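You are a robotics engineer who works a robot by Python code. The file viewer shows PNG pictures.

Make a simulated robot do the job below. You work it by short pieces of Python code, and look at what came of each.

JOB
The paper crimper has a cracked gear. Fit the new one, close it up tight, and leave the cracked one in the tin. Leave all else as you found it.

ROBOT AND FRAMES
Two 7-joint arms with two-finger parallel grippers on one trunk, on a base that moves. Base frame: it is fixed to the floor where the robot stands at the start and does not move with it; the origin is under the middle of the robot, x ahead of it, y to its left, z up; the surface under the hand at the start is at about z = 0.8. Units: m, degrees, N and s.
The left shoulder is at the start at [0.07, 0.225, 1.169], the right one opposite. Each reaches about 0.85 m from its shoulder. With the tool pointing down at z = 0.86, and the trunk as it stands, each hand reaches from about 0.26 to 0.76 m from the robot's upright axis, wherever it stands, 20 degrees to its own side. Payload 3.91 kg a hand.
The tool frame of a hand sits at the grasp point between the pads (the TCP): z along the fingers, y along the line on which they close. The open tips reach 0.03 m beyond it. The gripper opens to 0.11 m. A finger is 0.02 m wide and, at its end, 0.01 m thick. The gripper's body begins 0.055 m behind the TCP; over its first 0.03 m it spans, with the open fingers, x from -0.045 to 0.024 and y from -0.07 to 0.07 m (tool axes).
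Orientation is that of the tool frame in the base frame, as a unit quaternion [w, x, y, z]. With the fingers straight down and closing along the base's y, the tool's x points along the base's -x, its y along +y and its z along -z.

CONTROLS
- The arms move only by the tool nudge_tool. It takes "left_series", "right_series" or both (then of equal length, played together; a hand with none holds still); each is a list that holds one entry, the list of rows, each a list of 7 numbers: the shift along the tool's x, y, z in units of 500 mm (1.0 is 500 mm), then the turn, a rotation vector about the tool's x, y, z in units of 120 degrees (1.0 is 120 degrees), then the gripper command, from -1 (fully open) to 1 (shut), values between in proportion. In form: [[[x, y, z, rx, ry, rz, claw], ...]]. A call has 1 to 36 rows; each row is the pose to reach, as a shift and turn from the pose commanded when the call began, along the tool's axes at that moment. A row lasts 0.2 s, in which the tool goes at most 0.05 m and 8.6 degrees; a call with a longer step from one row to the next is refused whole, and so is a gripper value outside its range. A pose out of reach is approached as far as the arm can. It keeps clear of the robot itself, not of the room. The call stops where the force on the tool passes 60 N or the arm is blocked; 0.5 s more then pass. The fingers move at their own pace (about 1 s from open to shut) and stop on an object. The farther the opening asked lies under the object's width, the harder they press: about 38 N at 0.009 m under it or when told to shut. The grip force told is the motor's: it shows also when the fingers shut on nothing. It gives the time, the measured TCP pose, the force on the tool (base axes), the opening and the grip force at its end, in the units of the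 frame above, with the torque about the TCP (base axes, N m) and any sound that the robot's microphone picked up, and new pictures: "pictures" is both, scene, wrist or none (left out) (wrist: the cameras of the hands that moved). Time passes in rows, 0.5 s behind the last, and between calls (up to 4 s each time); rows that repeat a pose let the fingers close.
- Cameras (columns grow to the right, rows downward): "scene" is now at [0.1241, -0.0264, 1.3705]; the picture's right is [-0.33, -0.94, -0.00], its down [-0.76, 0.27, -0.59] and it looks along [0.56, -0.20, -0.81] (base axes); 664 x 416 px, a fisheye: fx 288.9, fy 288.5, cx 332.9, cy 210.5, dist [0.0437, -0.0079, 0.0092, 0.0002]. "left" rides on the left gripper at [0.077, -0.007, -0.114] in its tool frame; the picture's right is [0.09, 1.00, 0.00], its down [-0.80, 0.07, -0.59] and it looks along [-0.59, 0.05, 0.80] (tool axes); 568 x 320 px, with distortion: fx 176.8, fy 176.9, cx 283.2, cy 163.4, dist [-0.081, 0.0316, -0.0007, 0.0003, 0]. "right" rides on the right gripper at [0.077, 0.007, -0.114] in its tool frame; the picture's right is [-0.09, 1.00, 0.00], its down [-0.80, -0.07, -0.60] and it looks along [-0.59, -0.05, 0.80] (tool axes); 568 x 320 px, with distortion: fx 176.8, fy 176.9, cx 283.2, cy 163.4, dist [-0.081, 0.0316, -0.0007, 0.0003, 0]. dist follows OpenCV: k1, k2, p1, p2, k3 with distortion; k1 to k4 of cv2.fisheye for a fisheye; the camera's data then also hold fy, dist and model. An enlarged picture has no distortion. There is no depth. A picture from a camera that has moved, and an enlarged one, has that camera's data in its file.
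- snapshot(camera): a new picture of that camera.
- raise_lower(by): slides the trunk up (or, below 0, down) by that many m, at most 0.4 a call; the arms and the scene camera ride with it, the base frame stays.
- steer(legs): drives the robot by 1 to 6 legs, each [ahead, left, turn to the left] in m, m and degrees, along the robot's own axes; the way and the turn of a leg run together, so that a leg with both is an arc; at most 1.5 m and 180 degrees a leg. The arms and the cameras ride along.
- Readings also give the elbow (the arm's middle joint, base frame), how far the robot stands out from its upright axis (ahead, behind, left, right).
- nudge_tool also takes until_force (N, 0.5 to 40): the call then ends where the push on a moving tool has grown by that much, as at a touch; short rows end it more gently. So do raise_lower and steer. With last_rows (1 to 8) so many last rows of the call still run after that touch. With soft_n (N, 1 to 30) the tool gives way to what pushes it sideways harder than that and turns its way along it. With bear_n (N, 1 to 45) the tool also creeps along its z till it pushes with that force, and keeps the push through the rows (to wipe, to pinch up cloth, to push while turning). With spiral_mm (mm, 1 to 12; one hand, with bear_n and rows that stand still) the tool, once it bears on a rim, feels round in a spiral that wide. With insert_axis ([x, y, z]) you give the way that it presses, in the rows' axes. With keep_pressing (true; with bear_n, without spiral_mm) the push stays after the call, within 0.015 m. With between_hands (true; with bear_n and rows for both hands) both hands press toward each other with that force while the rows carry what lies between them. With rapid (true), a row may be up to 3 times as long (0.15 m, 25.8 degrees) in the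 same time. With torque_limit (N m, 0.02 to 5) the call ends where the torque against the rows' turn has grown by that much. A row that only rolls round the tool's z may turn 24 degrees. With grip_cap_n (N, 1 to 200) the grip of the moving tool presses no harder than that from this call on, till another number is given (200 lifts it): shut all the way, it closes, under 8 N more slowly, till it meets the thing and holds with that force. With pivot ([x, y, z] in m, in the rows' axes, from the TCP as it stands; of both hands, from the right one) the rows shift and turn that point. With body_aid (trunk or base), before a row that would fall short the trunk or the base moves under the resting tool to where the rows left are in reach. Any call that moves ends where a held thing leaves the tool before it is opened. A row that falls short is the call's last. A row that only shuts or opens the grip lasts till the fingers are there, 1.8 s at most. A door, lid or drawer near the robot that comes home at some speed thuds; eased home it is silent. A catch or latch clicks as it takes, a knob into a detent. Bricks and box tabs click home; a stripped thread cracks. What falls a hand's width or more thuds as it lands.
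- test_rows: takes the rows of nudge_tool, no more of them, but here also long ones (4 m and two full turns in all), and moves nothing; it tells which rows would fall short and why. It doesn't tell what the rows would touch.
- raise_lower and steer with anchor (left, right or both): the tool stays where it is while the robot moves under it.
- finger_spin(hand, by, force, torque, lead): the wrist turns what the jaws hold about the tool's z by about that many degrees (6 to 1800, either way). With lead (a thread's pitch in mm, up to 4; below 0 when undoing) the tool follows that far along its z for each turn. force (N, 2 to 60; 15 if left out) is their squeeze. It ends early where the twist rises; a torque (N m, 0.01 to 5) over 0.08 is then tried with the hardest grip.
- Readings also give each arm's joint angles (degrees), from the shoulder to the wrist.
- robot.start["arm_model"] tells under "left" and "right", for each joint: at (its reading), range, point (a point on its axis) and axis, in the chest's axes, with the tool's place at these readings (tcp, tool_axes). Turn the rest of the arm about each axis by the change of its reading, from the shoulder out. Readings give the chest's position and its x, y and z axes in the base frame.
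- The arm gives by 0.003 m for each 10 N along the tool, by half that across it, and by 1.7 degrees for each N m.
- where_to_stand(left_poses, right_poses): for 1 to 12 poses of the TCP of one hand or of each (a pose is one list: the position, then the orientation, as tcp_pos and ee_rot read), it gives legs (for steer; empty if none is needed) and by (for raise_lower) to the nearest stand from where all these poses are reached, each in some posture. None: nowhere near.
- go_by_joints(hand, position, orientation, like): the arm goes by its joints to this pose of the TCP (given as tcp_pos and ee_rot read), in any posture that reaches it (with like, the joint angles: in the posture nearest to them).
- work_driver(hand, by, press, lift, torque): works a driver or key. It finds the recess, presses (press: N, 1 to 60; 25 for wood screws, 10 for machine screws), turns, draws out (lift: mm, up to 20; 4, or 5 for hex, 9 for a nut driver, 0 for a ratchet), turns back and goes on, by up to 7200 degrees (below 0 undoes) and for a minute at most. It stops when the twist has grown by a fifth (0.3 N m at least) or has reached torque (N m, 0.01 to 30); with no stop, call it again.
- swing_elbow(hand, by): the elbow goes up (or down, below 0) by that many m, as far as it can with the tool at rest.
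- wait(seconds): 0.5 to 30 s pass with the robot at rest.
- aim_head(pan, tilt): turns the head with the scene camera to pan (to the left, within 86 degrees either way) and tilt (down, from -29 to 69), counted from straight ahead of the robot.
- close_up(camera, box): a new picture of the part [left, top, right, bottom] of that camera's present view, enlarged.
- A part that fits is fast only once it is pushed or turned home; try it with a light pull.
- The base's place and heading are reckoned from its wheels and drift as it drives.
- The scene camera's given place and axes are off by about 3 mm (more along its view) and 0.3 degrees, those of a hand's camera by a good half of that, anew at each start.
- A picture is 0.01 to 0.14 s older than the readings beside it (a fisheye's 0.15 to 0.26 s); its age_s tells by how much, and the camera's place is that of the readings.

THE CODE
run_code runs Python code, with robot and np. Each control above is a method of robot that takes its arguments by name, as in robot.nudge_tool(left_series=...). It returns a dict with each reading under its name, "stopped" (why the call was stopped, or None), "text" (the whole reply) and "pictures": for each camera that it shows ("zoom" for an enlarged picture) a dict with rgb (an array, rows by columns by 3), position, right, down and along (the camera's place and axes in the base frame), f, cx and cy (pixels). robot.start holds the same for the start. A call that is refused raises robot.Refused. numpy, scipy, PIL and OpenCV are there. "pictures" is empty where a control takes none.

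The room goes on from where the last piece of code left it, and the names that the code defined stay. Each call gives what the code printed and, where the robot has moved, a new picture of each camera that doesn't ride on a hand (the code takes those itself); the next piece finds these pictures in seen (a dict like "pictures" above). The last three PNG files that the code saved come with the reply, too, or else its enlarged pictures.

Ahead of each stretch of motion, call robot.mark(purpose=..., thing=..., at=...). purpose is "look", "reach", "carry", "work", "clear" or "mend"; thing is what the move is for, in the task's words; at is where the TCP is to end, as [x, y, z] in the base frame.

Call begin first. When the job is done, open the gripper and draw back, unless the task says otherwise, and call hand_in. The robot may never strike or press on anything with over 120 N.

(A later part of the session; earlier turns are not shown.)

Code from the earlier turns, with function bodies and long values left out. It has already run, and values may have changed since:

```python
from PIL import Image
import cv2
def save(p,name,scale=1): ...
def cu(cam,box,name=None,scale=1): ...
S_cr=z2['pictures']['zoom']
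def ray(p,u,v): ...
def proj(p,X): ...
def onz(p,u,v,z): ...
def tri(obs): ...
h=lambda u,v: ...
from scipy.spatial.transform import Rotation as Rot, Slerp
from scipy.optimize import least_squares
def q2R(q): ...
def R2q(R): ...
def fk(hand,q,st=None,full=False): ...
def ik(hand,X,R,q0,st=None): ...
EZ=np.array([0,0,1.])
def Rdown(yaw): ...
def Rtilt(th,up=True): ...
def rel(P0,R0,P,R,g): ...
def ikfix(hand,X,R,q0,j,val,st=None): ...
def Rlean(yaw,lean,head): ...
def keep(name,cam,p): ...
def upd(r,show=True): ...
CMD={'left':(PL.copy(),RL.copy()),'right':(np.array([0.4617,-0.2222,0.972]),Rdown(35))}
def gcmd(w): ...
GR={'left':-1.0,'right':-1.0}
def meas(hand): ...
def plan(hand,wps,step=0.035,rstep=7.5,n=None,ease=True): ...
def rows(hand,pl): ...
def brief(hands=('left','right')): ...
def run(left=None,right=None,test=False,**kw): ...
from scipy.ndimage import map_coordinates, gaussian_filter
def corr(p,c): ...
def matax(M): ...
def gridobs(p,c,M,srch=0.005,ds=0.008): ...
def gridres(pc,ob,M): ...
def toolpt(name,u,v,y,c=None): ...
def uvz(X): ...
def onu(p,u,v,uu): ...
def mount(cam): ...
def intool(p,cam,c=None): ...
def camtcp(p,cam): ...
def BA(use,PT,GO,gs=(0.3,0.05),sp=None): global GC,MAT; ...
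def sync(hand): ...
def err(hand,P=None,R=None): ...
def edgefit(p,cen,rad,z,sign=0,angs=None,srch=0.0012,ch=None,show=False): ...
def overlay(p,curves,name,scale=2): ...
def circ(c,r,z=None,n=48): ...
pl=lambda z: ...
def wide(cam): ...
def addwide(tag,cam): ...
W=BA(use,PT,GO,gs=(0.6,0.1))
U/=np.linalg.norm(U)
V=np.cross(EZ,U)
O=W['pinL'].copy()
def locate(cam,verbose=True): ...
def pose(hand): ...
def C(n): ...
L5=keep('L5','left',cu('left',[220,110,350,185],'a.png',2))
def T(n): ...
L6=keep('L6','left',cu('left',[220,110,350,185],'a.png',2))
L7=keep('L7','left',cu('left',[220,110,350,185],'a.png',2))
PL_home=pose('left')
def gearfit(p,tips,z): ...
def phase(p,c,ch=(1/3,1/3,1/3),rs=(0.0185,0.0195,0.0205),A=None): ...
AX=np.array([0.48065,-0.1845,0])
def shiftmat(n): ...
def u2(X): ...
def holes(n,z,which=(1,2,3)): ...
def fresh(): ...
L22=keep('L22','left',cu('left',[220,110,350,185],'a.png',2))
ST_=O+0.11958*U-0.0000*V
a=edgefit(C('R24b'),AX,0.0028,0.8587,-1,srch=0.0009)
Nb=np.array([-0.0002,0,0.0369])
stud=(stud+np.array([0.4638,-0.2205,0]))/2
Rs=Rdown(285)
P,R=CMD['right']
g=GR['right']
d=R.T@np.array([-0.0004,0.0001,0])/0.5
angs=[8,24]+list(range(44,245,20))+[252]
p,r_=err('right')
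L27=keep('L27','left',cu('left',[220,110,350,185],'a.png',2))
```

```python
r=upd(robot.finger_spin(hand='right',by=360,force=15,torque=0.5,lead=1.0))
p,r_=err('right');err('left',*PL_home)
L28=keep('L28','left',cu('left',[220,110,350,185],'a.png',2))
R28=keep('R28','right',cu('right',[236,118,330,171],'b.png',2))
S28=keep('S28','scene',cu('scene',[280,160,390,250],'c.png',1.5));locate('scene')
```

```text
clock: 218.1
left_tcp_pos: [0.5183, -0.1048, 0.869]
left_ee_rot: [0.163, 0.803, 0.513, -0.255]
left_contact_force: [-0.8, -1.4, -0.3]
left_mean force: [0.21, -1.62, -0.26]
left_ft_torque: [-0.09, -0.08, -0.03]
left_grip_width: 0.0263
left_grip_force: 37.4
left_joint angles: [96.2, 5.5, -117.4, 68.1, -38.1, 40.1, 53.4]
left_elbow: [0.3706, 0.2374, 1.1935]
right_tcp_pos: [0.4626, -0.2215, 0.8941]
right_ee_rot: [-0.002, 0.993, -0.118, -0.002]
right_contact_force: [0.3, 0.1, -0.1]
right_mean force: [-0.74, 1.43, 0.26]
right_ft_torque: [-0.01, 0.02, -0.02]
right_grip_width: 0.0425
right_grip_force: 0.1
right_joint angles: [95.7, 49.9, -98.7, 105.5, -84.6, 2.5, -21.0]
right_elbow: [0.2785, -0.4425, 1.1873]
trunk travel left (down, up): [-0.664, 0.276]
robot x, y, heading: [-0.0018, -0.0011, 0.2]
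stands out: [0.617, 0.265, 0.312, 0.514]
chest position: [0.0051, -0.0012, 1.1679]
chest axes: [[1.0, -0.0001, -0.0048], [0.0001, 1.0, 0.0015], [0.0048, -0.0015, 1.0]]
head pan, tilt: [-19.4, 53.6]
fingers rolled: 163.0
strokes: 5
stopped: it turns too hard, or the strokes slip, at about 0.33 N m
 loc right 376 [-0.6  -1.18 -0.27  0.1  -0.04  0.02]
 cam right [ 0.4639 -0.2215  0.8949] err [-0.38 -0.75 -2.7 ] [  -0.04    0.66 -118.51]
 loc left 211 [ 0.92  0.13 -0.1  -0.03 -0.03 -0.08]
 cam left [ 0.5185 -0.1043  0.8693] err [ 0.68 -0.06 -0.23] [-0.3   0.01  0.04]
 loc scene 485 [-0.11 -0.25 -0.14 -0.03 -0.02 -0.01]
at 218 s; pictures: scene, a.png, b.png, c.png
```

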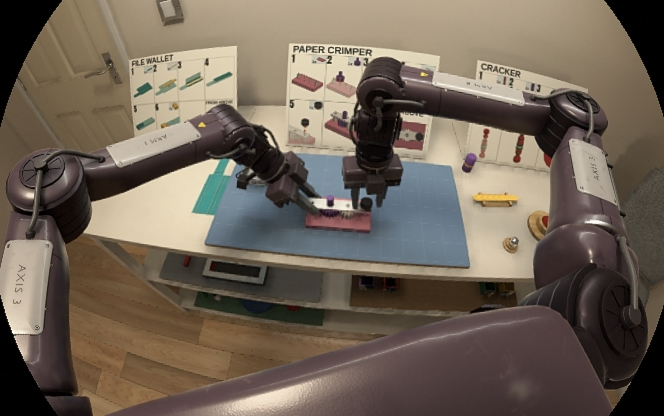

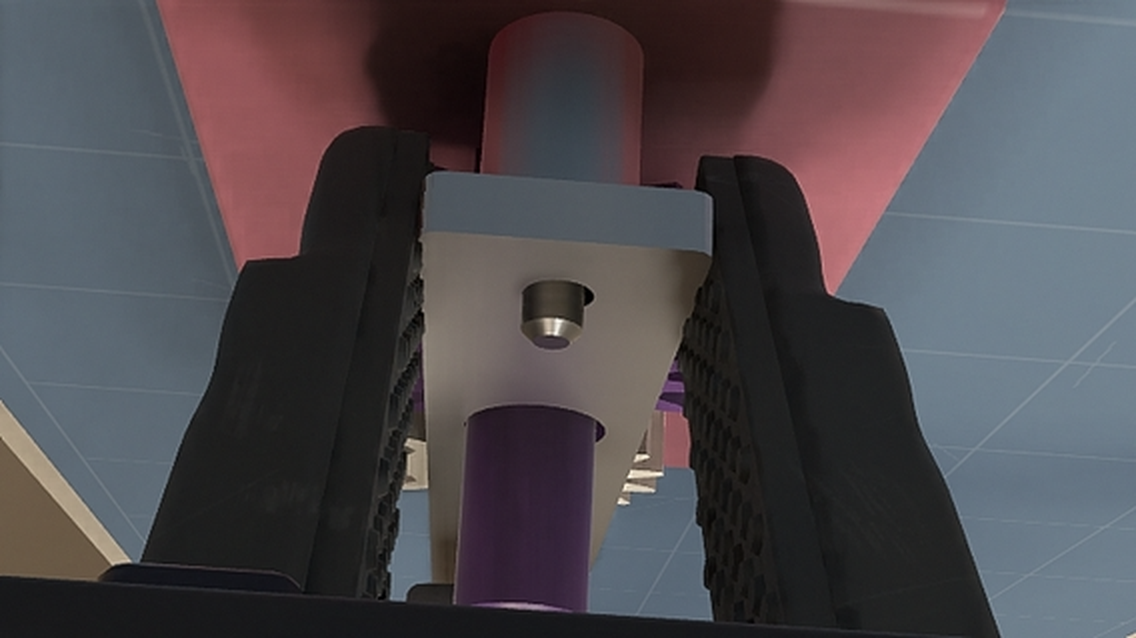

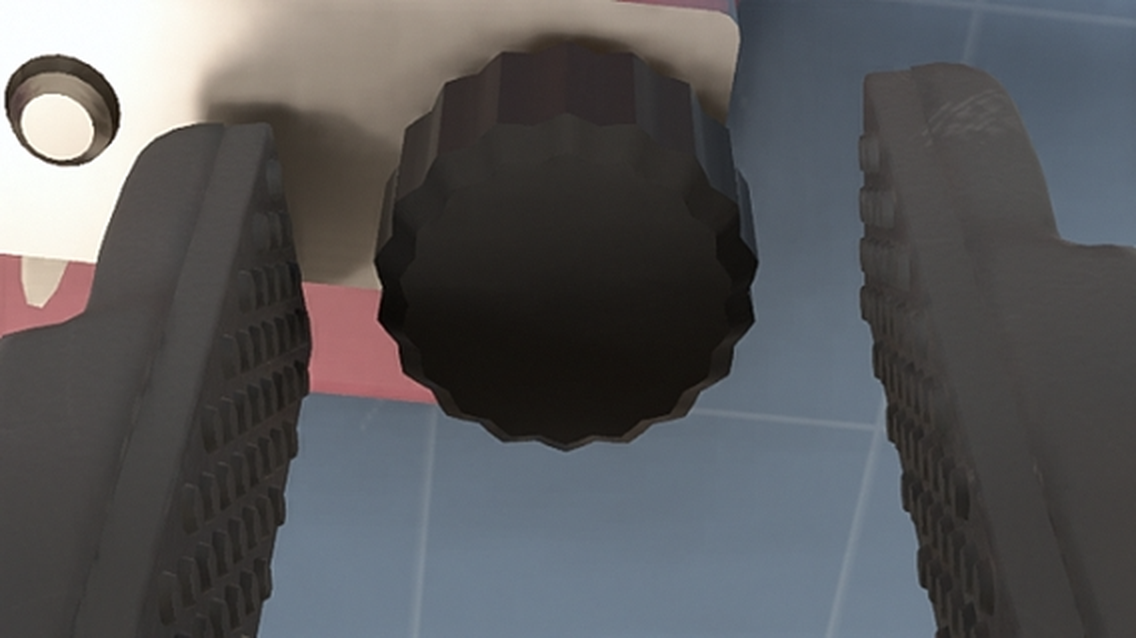

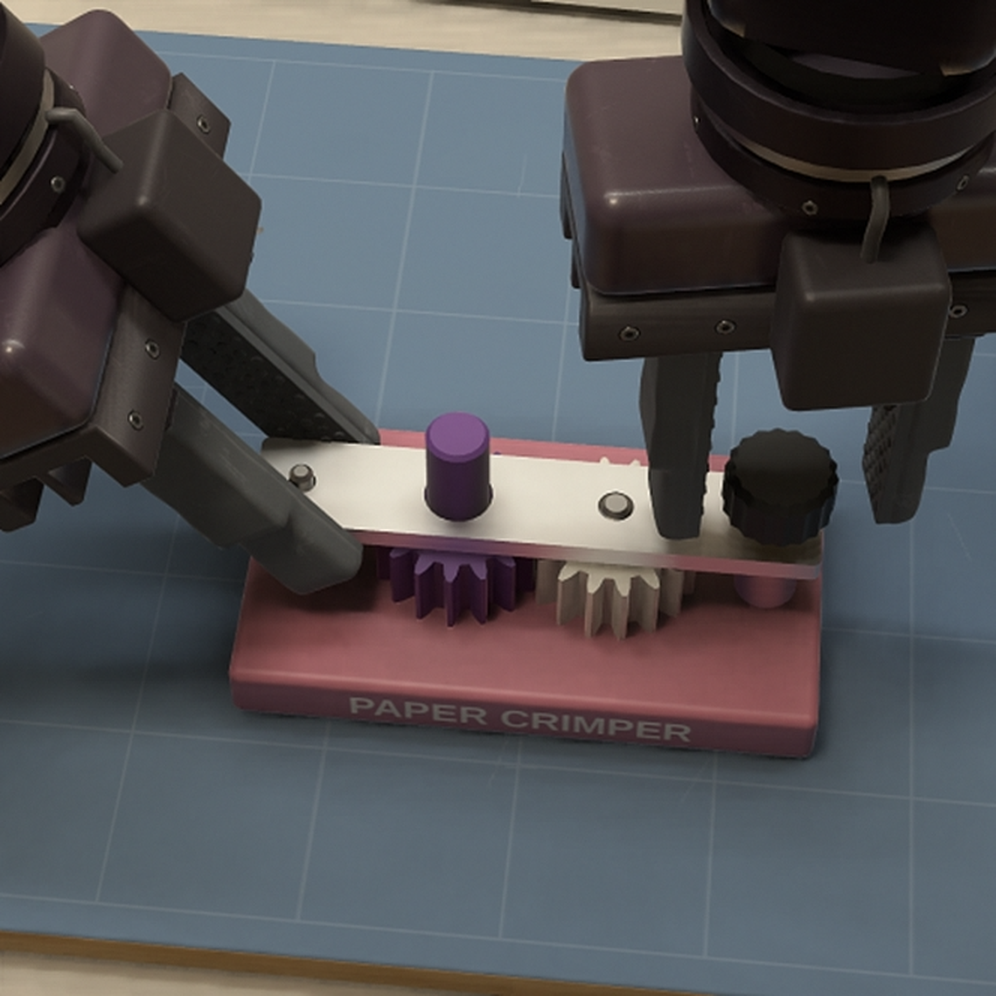

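```python
RID={'R5':[(370,264),(374,325),(399,378),(445,425),(501,449),(568,457),(632,448),(687,422),(732,377),(755,323),(759,263)],
'R27':[(397,263),(396,320),(416,375),(457,421),(513,451),(577,464),(642,458),(700,434),(747,393),(774,342),(782,284)],
'R28':[(375,262),(378,319),(403,373),(447,415),(504,441),(566,451),(629,442),(686,417),(729,376),(755,321),(759,264)]}
for n,pp in RID.items():
    for z in(0.876,0.877,0.878):
        E=np.array([onz(C(n),*h(u,v),z) for u,v in pp])[:,:2]
        s=least_squares(lambda x:(np.linalg.norm(E-x[:2],axis=1)-x[2])*1000,np.r_[W['nut'][:2],0.014])
        a=np.arctan2(*(E-s.x[:2]).T[::-1]);print(n,z,(s.x*1000).round(2),round(np.degrees(np.angle(np.exp(18j*a).mean()))/18%20,1))
S28z=keep('S28z','scene',cu('scene',[290,180,390,245]))
def crop(n):
    p=C(n);u,v=proj(p,[0.4638,-0.2205,0.862]);M=np.array([[1/5,0,u-70],[0,1/5,v-80]])
    a=cv2.warpAffine(p['rgb'],M,(700,800),flags=cv2.INTER_CUBIC|cv2.WARP_INVERSE_MAP);return (255*(a/255.)**0.6).astype('uint8')
Image.fromarray(np.hstack([crop('S_cr'),crop('S28z')])).save('a.png')
```

```text
R5 0.876 [ 464.43 -220.07   13.99] 10.4
R5 0.877 [ 463.93 -220.35   13.88] 10.4
R5 0.878 [ 463.42 -220.63   13.78] 10.4
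R27 0.876 [ 464.81 -220.8    14.02] 12.2
R27 0.877 [ 464.28 -220.57   13.91] 12.2
R27 0.878 [ 463.76 -220.34   13.81] 12.2
R28 0.876 [ 463.57 -220.56   14.  ] 1.1
R28 0.877 [ 464.11 -220.75   13.9 ] 1.1
R28 0.878 [ 464.66 -220.94   13.79] 1.1
at 218 s; pictures: a.png
```

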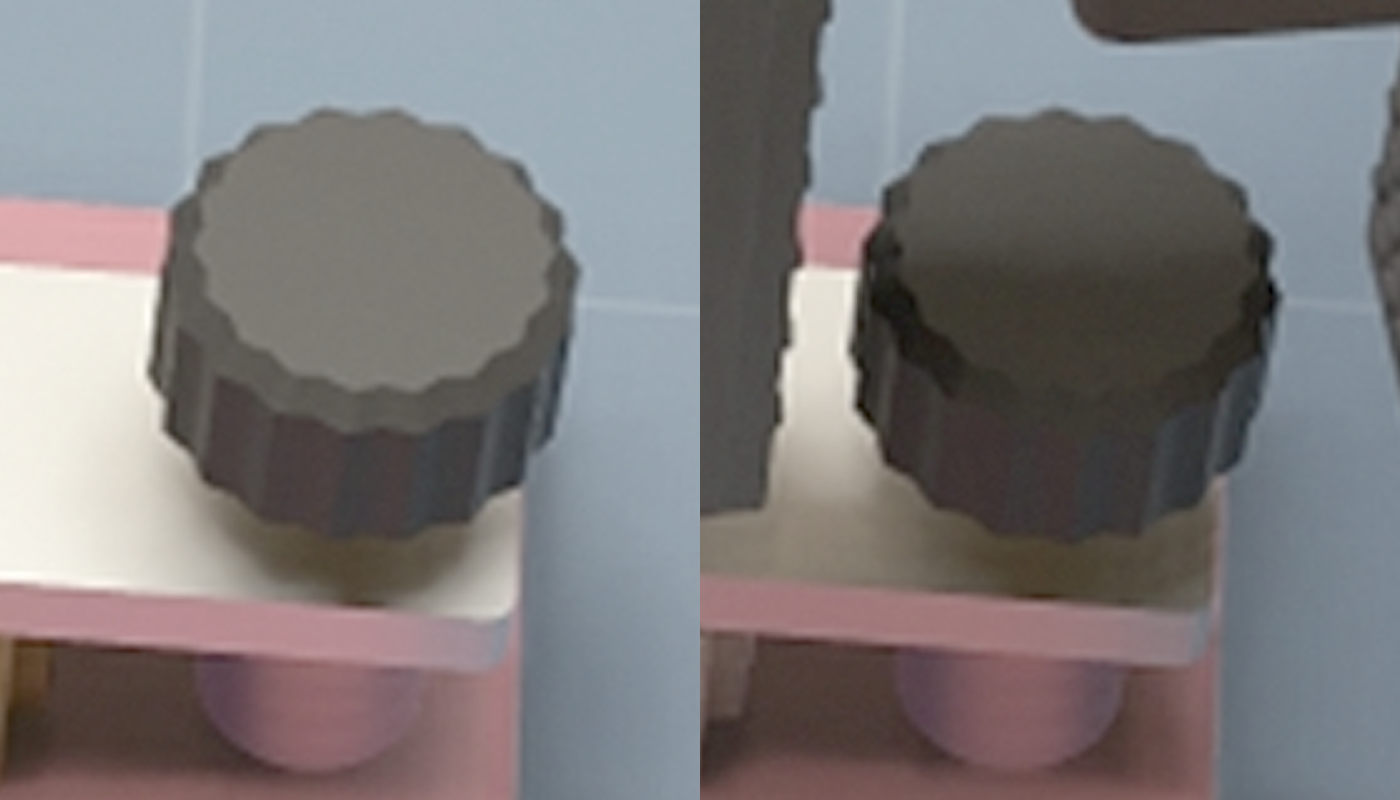

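```python
sync('right');P,R=CMD['right']
P2=P+R@np.array([0.0003,-0.0006,0.001])
run(right=[(P2,R,gcmd(0.03)),(P2,R,1)])
R29=keep('R29','right',cu('right',[236,118,330,171],'a.png',2));p0,r0=pose('right')
r=upd(robot.nudge_tool(right_series=[[[0,0,0,0,0,0.6*(i+1)/120,1] for i in range(14)]],torque_limit=0.5))
p1,r1=pose('right');print(np.degrees(Rot.from_matrix(r1@r0.T).as_rotvec()))
R30=keep('R30','right',cu('right',[236,118,330,171],'b.png',2))
```

```text
t 218.9 stopped: None | ["right joints allow a turn about the tool's z of: [190.0, -150.0]"]
  left [ 0.5183 -0.1048  0.869 ] err mm [-0.3 -0.3 -0.5] deg [-0.12 -0.13  0.08] F [-1.4, -0.7, 1.4] T [0.01, -0.06, 0.06] w 0.0263 37.3 q [96.3, 5.6, -117.4, 68.3, -38.1, 40.0, 53.4]
  right [ 0.4634 -0.2214  0.8936] err mm [-0.9 -0.4 -0.3] deg [-0.16 -0.04  0.04] F [1.8, -1.9, 0.9] T [-0.04, 0.13, 0.01] w 0.0265 37.3 q [95.6, 49.7, -98.7, 105.3, -84.5, 2.4, -20.9]
 loc right 372 [ 0.84  0.24 -0.92  0.08 -0.01  0.05]
clock: 222.7
left_tcp_pos: [0.5183, -0.1047, 0.869]
left_ee_rot: [0.163, 0.803, 0.513, -0.255]
left_contact_force: [1.7, -2.3, -2.0]
left_ft_torque: [0.13, -0.1, 0.14]
left_grip_width: 0.0263
left_grip_force: 37.1
left_joint angles: [96.2, 5.4, -117.5, 68.0, -38.1, 40.2, 53.3]
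left_elbow: [0.3694, 0.2345, 1.1922]
right_tcp_pos: [0.4633, -0.2214, 0.8936]
right_ee_rot: [-0.002, 0.983, -0.183, -0.003]
right_contact_force: [-1.5, -1.4, 2.7]
right_ft_torque: [0.01, 0.0, 0.33]
right_grip_width: 0.0265
right_grip_force: 38.6
right_joint angles: [110.2, 46.6, -117.9, 107.2, -73.4, 9.4, -10.3]
right_elbow: [0.2783, -0.4303, 1.2327]
right joints allow a turn about the tool's z of: [180.0, -170.0]
trunk travel left (down, up): [-0.664, 0.276]
robot x, y, heading: [-0.0018, -0.0011, 0.2]
stands out: [0.617, 0.265, 0.312, 0.51]
chest position: [0.0048, -0.0013, 1.1683]
chest axes: [[1.0, 0.0, -0.0045], [0.0, 1.0, 0.0017], [0.0045, -0.0017, 1.0]]
head pan, tilt: [-19.4, 53.6]
 loc right 398 [-0.02 -0.18 -0.01  0.06  0.04 -0.12]
[-0.0151  0.0546 -7.4276]
at 223 s; pictures: scene, a.png, b.png
```

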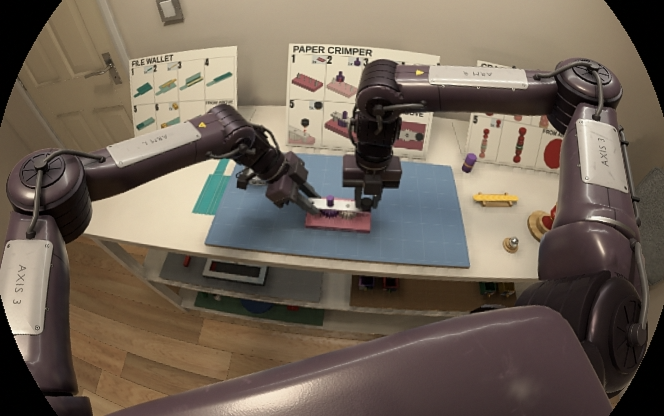

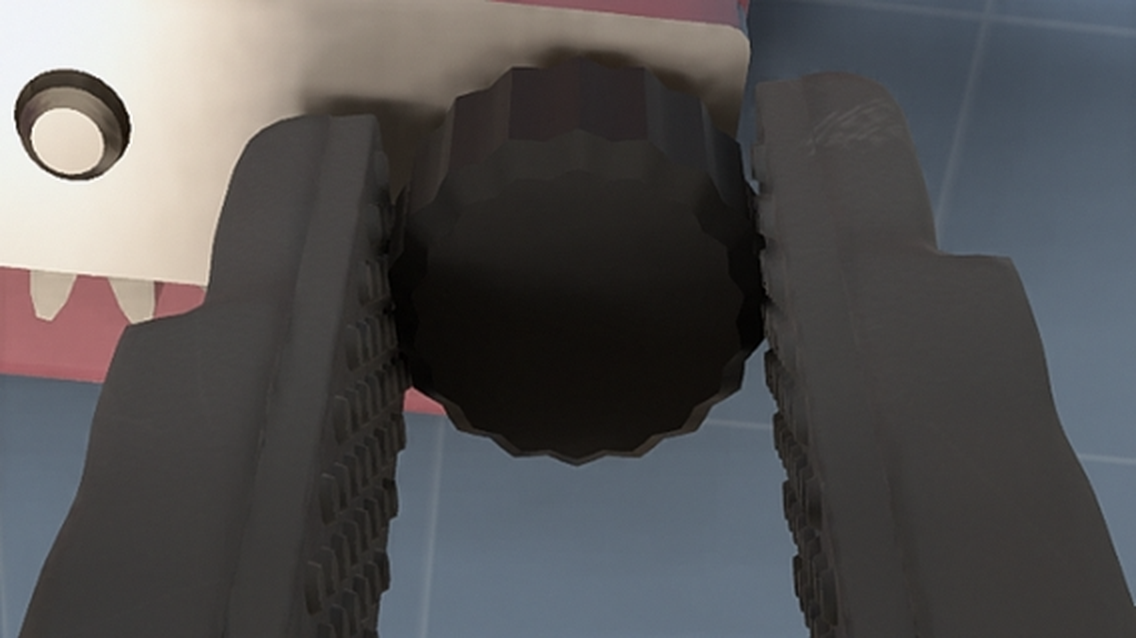

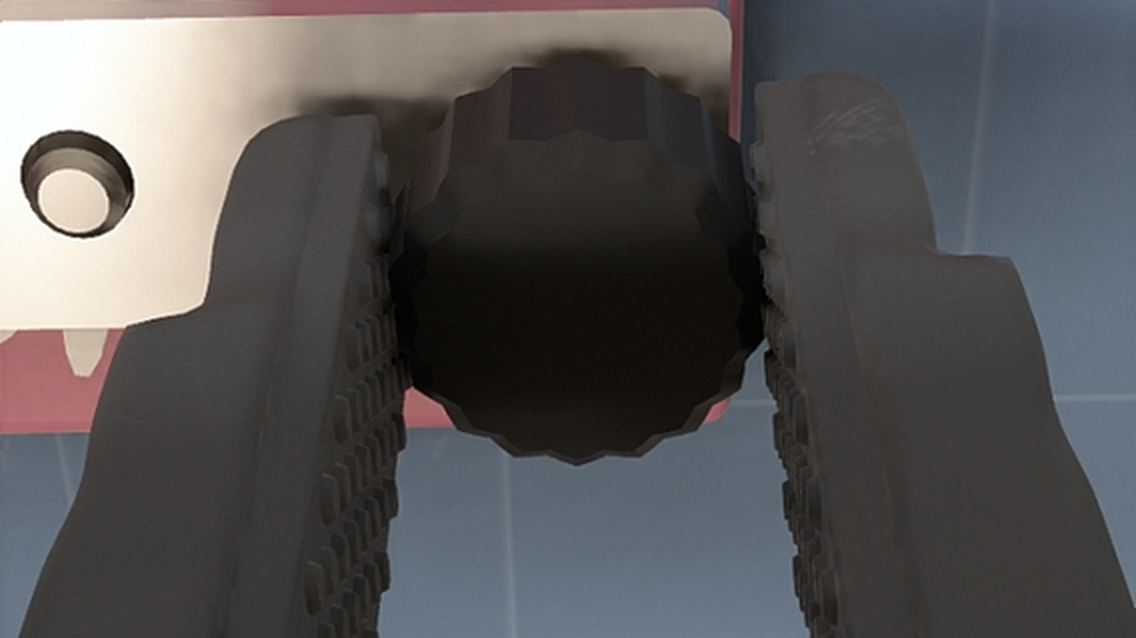

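```python
L30=keep('L30','left',cu('left',[220,110,350,185]))
L30z=keep('L30z','left',cu('left',[236,128,330,181]))
S30=keep('S30','scene',cu('scene',[280,160,390,250]));S30z=keep('S30z','scene',cu('scene',[290,180,390,245]));locate('scene');err('left',*PL_home)
def reg(a,b,box):
    x0,y0,x1,y1=box;A=cv2.cvtColor(a['rgb'],cv2.COLOR_RGB2GRAY).astype('float32');B=cv2.cvtColor(b['rgb'],cv2.COLOR_RGB2GRAY).astype('float32')
    M=np.array([[1,0,x0],[0,1,y0]],'float32')
    try: cc,M=cv2.findTransformECC(A[y0:y1,x0:x1],B,M,cv2.MOTION_TRANSLATION,(3,200,1e-6),None,1)
    except Exception as e: return None
    return (round(float(M[0,2]-x0),2),round(float(M[1,2]-y0),2))
boxes={'pin':(262,152,298,180),'post':(240,2,330,30),'plateend':(215,80,355,130),'shafttop':(228,292,298,306),'basefar':(333,215,345,242),'hole':(228,196,308,222)}
for n,p in(('L6',L6),('L7',L7),('L22',L22),('L27',L27),('L28',L28),('L30',L30)): print(n,{k:reg(L5,p,b) for k,b in boxes.items()},round(p['f']))
def gam(a): return (255*(a/255.)**0.6).astype('uint8')
a=np.hstack([p['rgb'][190:315,185:355] for p in(L5,L22,L27)]);b=np.hstack([p['rgb'][190:315,185:355] for p in(L7,L28,L30)])
Image.fromarray(gam(np.vstack([a,b]))).resize((1530,750),Image.LANCZOS).save('a.png')
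def crop(n):
    shiftmat(n);p=C(n);k=p['f']/1893;u,v=proj(p,[0.4638,-0.2205,0.862]);M=np.array([[k/4,0,u-55*k],[0,k/4,v-75*k]])
    return gam(cv2.warpAffine(p['rgb'],M,(440,640),flags=cv2.INTER_CUBIC|cv2.WARP_INVERSE_MAP))
Image.fromarray(np.vstack([np.hstack([crop(n) for n in('S_cr','S6','S25','S26')]),np.hstack([crop(n) for n in('S_cr','S27','S28z','S30z')])])).save('b.png')
```

```text
loc scene 479 [-0.11 -0.37  0.15 -0.04 -0.02 -0.02]
 loc left 214 [ 0.98  0.06 -0.06 -0.03 -0.03 -0.1 ]
 cam left [ 0.5186 -0.1042  0.8693] err [ 0.72 -0.04 -0.25] [-0.27  0.03 -0.  ]
L6 {'pin': (-0.89, -0.6), 'post': (-0.68, -0.9), 'plateend': (-0.32, -0.13), 'shafttop': (-0.64, -0.22), 'basefar': (-0.16, 0.4), 'hole': (-0.36, -0.03)} 741
L7 {'pin': (-1.36, -0.7), 'post': (-1.09, -0.77), 'plateend': (-0.46, -0.16), 'shafttop': (-0.86, -0.24), 'basefar': (-0.23, -0.31), 'hole': (-0.54, -0.03)} 741
L22 {'pin': (-5.27, -0.48), 'post': (-4.86, -0.77), 'plateend': (-0.62, -0.25), 'shafttop': (-4.41, -0.43), 'basefar': None, 'hole': (-0.3, -0.23)} 741
L27 {'pin': (-5.21, -0.7), 'post': (-4.79, -1.21), 'plateend': (-0.22, -0.21), 'shafttop': (-3.35, -0.32), 'basefar': None, 'hole': (-0.43, -0.15)} 741
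L28 {'pin': (-4.5, 0.16), 'post': (-4.47, -0.4), 'plateend': (-0.43, 0.19), 'shafttop': (-2.45, -0.3), 'basefar': None, 'hole': (-0.31, -0.77)} 741
L30 {'pin': (-4.55, 0.23), 'post': (-4.37, -0.34), 'plateend': (-0.42, 0.25), 'shafttop': (-2.69, -0.29), 'basefar': None, 'hole': (-0.29, -0.76)} 741
at 223 s; pictures: a.png, b.png
```

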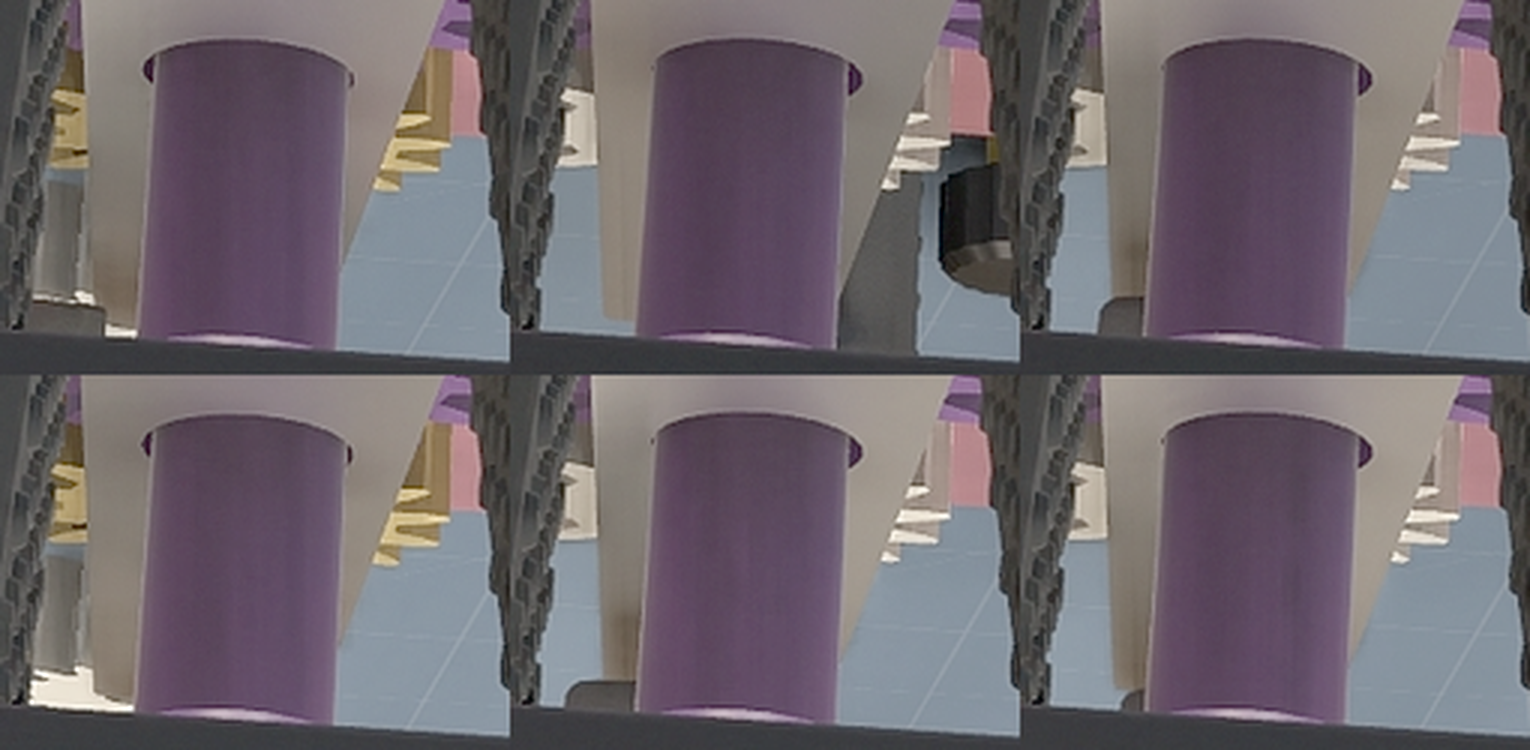

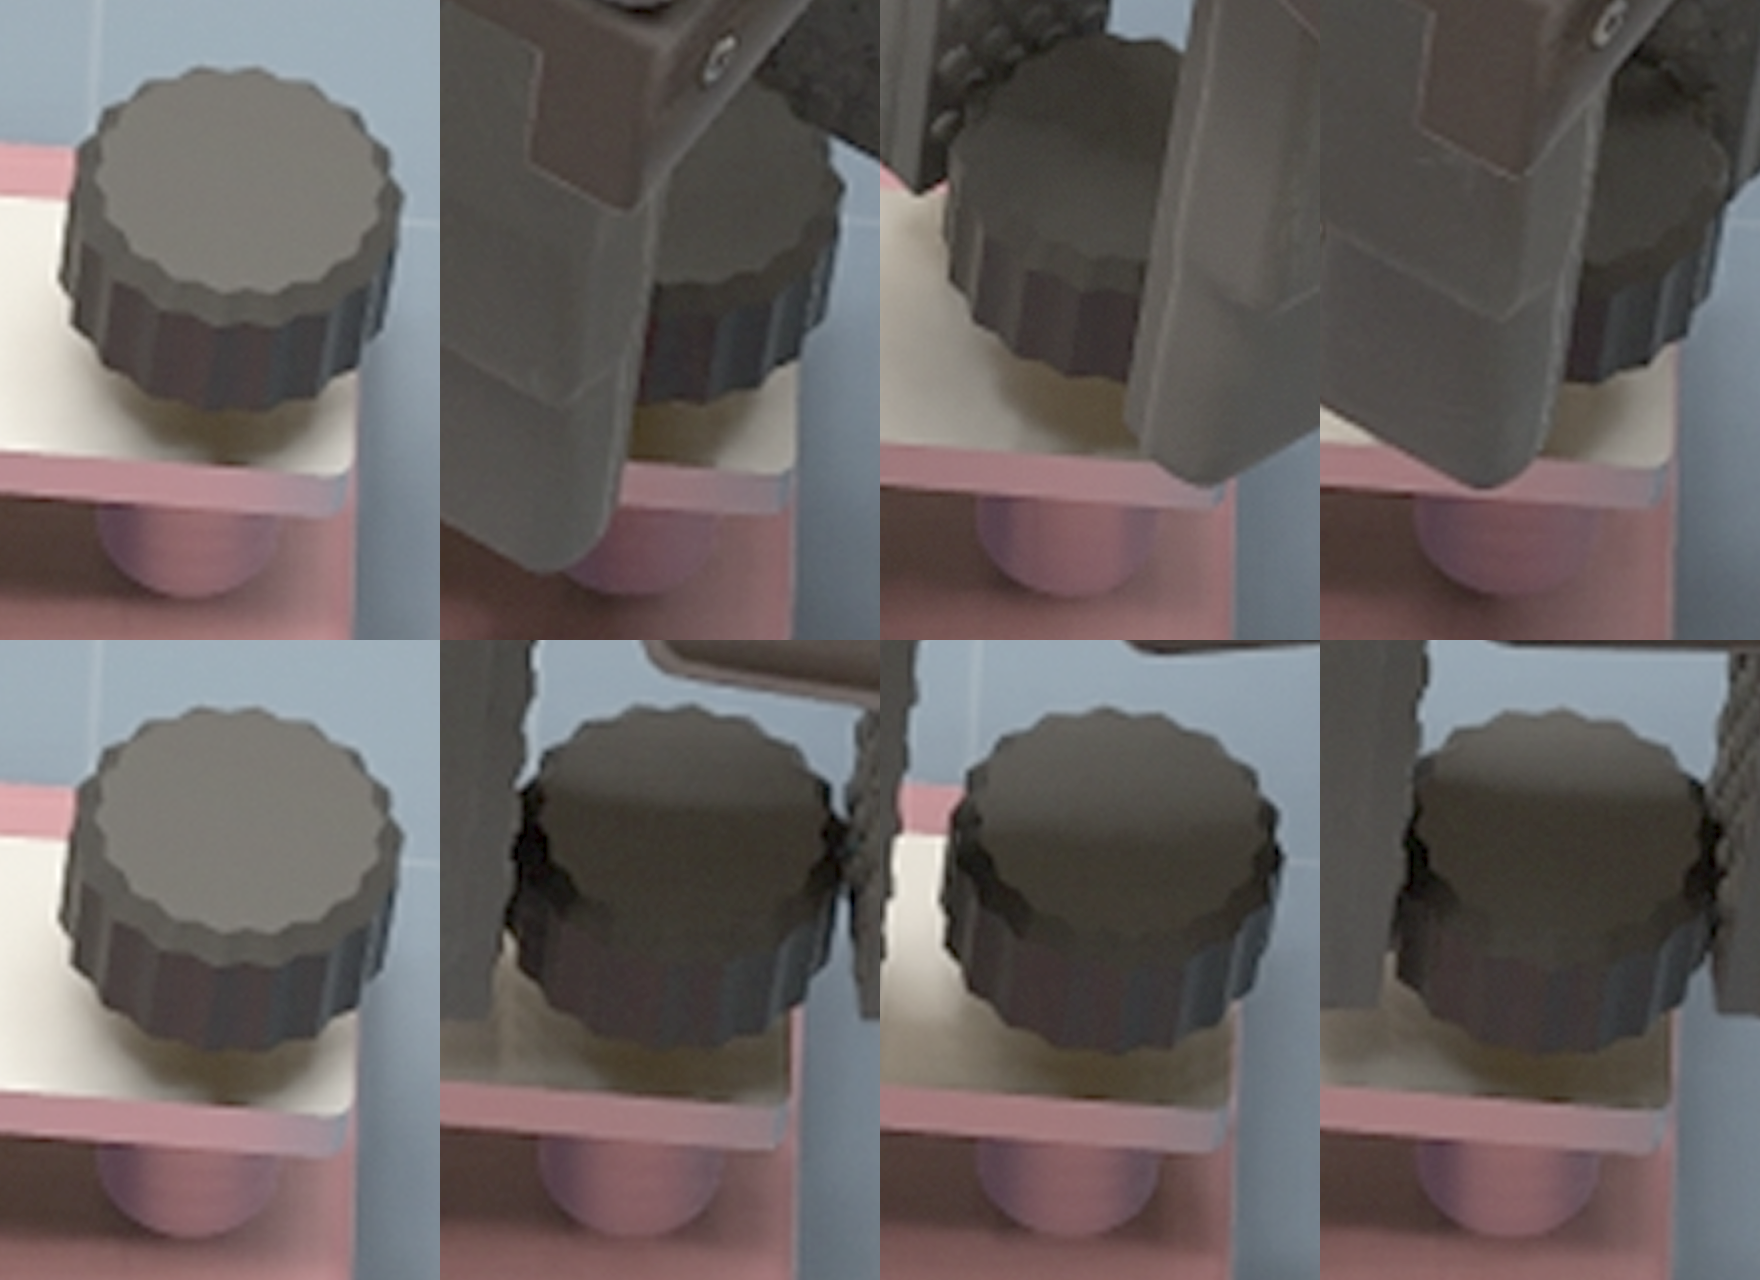

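```python
def radial(p,c,r,z,A,sign,ch,srch=0.002):
    g=gaussian_filter(((p['rgb']/255.)**2.2)@np.array(ch),0.5);A=np.radians(A);D=np.c_[np.cos(A),np.sin(A)];off=np.linspace(-srch,srch,161)
    G=np.concatenate([c[:2]+D[:,None]*(r+off)[None,:,None],np.full((len(A),161,1),z)],-1);uv=proj(p,G)
    pr=map_coordinates(g,[uv[...,1],uv[...,0]],order=3);d=np.gradient(pr,axis=1)*sign
    return float(np.mean(off[d.argmax(1)]))*1000
nc=np.array([0.4639,-0.2206])
for n in('S_cr','S27','S28','S28z','S30','S30z'):
    p=C(n);ax_=edgefit(p,AX,0.0028,0.8587,-1,srch=0.0007)[0]
    far=radial(p,nc,0.0135,0.8765,np.arange(-55,5,1.),1,(0,.3,.7))
    post=radial(p,nc,0.008,0.830,np.arange(125,185,1.),-1,(1,0,0),0.0012)
    ga=gaussian_filter(p['rgb'].astype(float)@np.array([1,0,-1.]),0.5);off=np.linspace(-.003,.003,121)
    G=np.array([[O+u*U+(0.041+o)*V+0.829*EZ for o in off] for u in np.linspace(0.056,0.068,20)]);uv=proj(p,G)
    back=off[np.gradient(map_coordinates(ga,[uv[...,1],uv[...,0]],order=3).mean(0)).argmin()]*1000
    print(n,'nut far %.2f'%far,'post %.2f'%-post,'axle v %.2f'%u2(ax_)[1],'back %.2f'%back,'| nut-post %.2f nut-axle %.2f nut-back %.2f'%(far+post,far-u2(ax_)[1],far-back))
RID['R29']=[(415,388),(457,429),(515,457),(578,466),(641,458),(697,431),(741,390)]
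RID['R30']=[(415,388),(456,429),(513,457),(577,466),(640,458),(696,432),(741,391)]
for n,A in(('R5',np.arange(120,400,2)),('R27',np.arange(140,360,2)),('R28',None),('R29',None),('R30',None)):
    a=edgefit(C(n),AX+[0.0003,0,0],0.0028,0.8587,-1,srch=0.0007,angs=A)
    E=np.array([onz(C(n),*h(u,v),0.8765) for u,v in RID[n]])[:,:2]
    s=least_squares(lambda x:(np.linalg.norm(E-x[:2],axis=1)-0.01394)*1000,W['nut'][:2])
    an=np.arctan2(*(E-s.x[:2]).T[::-1])
    print(n,u2(a[0]),a[1:],(u2(np.r_[s.x,0])-u2(a[0]))[:2],round(np.degrees(np.angle(np.exp(18j*an).mean()))/18%20,1))
```

```text
S_cr nut far 0.05 post -0.13 axle v -0.16 back 0.40 | nut-post 0.18 nut-axle 0.21 nut-back -0.35
S27 nut far 0.31 post -0.13 axle v 0.09 back 0.40 | nut-post 0.44 nut-axle 0.22 nut-back -0.09
S28 nut far -0.15 post -0.22 axle v -0.10 back 0.35 | nut-post 0.07 nut-axle -0.05 nut-back -0.50
S28z nut far -0.09 post -0.09 axle v 0.03 back 0.45 | nut-post -0.00 nut-axle -0.12 nut-back -0.54
S30 nut far -0.29 post -0.25 axle v -0.11 back 0.30 | nut-post -0.04 nut-axle -0.18 nut-back -0.59
S30z nut far -0.23 post -0.21 axle v -0.02 back 0.35 | nut-post -0.02 nut-axle -0.21 nut-back -0.58
R5 [ 79.37   0.18 858.7 ] (np.float64(2.77), 0.026) [39.71  0.15] 10.4
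R27 [ 79.48   0.47 858.7 ] (np.float64(2.8), 0.022) [39.87  0.43] 12.2
R28 [ 79.6    0.04 858.7 ] (np.float64(2.8), 0.002) [40.02  0.17] 1.1
R29 [ 79.57   0.07 858.7 ] (np.float64(2.8), 0.001) [40.05  0.1 ] 1.1
R30 [ 79.51  -0.01 858.7 ] (np.float64(2.8), 0.002) [40.06  0.04] 13.3
at 223 s; pictures: none, as the robot has not moved
```

```python
sync('left');sync('right');Pl,Rl=CMD['left'];P,R=CMD['right'];GR['right']=1
Pe=P+0.12*EZ+0.07*U-0.01*V;Ple=Pl+0.12*EZ-0.11*U-0.04*V
robot.mark(purpose='clear',thing='paper crimper',at=[float(a) for a in Pe])
run(left=[(Pl,Rl,gcmd(0.045))],right=[(P,R,gcmd(0.044))])
plL=plan('left',[(Pl+0.03*EZ-0.016*U,Rl,gcmd(0.05)),(Ple,Rl,-1)],step=0.028)
plR=plan('right',[(P+0.035*EZ,R,gcmd(0.046)),(Pe,R,-1)],n=len(plL))
t=run(left=plL,right=plR,test=True)
if 'every row' in t: run(left=plL,right=plR)
S31=keep('S31','scene',cu('scene',[290,180,390,245]))
Image.fromarray(np.hstack([S_cr['rgb'],S31['rgb']])).save('a.png')
cu('scene',[200,130,480,280],'b.png',1.5)
cu('left',[230,70,370,160],'c.png',2);
```

```text
t 223.6 stopped: None | ["left joints allow a turn about the tool's z of: [250.0, -150.0]", "right joints allow a turn about the tool's z of: [180.0, -170.0]"]
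  left [ 0.5183 -0.1048  0.8691] err mm [-0.3 -0.6 -0.2] deg [ 0.14  0.02 -0.07] F [-0.6, 0.4, -0.5] T [0.0, 0.02, 0.0] w 0.0452 0.1 q [96.2, 5.3, -117.5, 67.9, -38.2, 40.3, 53.3]
  right [ 0.4637 -0.221   0.8934] err mm [-1.1  0.  -0.7] deg [-0.02 -0.07 -1.08] F [0.1, 0.9, 0.4] T [-0.03, 0.0, -0.03] w 0.0438 0.1 q [110.0, 46.6, -117.8, 107.0, -73.3, 9.4, -9.4]
9 every row is in reach
t 225.9 stopped: None | ["left joints allow a turn about the tool's z of: [250.0, -140.0]", "right joints allow a turn about the tool's z of: [180.0, -160.0]"]
  left [0.5292 0.0117 0.9898] err mm [ 0.3 -0.6  0.5] deg [ 0.32 -0.26 -0.02] F [0.5, -0.1, 0.0] T [0.02, 0.0, 0.0] w 0.1095 0.0 q [112.5, 23.2, -117.7, 81.2, -47.1, 50.4, 48.3]
  right [ 0.4254 -0.2788  1.0155] err mm [-0.7  1.4  1.4] deg [-0.04 -0.18 -0.61] F [-0.7, 0.2, -0.3] T [0.02, 0.03, 0.04] w 0.1098 0.0 q [140.5, 55.5, -130.3, 116.5, -81.5, 25.2, -15.1]
at 226 s; pictures: scene, a.png, b.png, c.png
```

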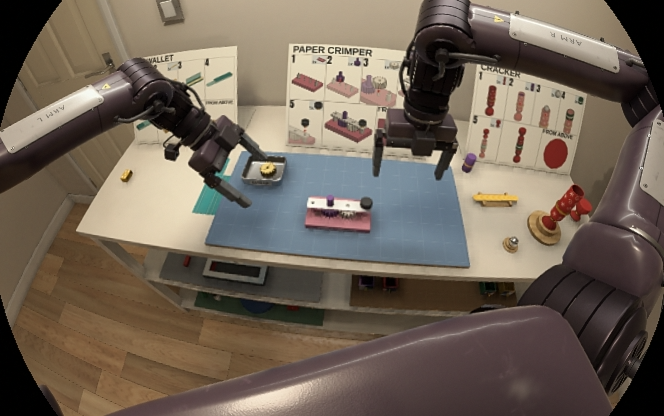

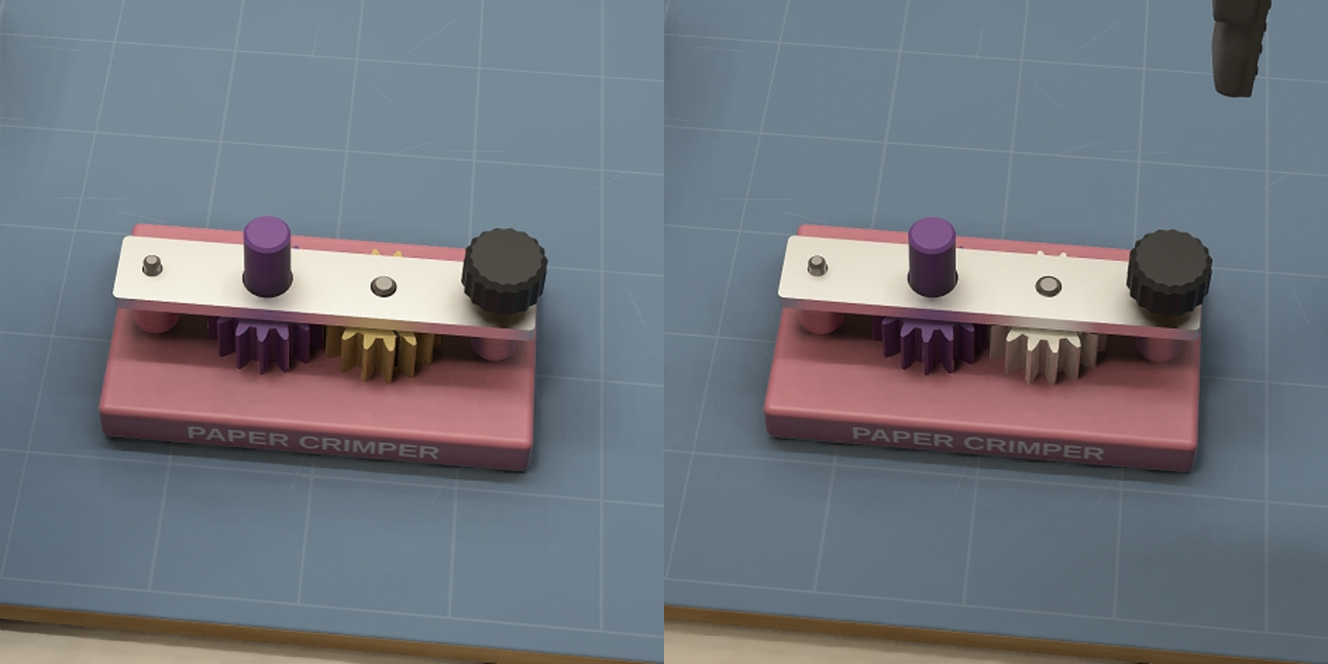

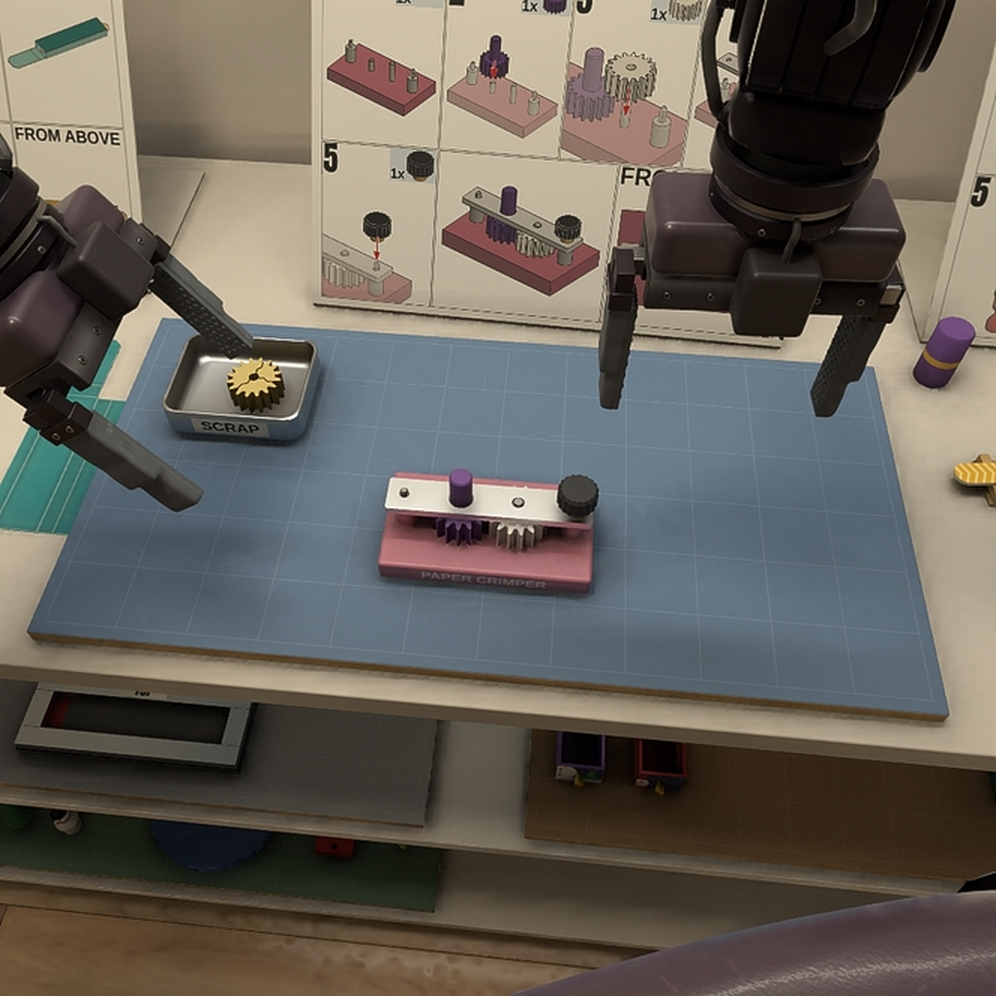

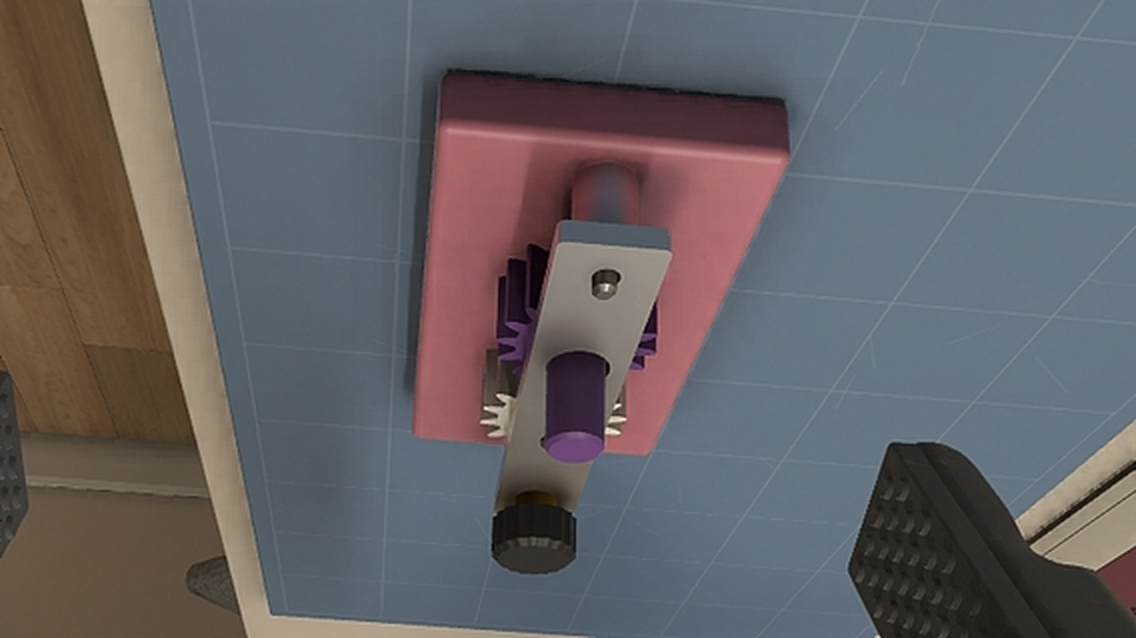

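Request:
hand_in()

```text
Handed in.
```

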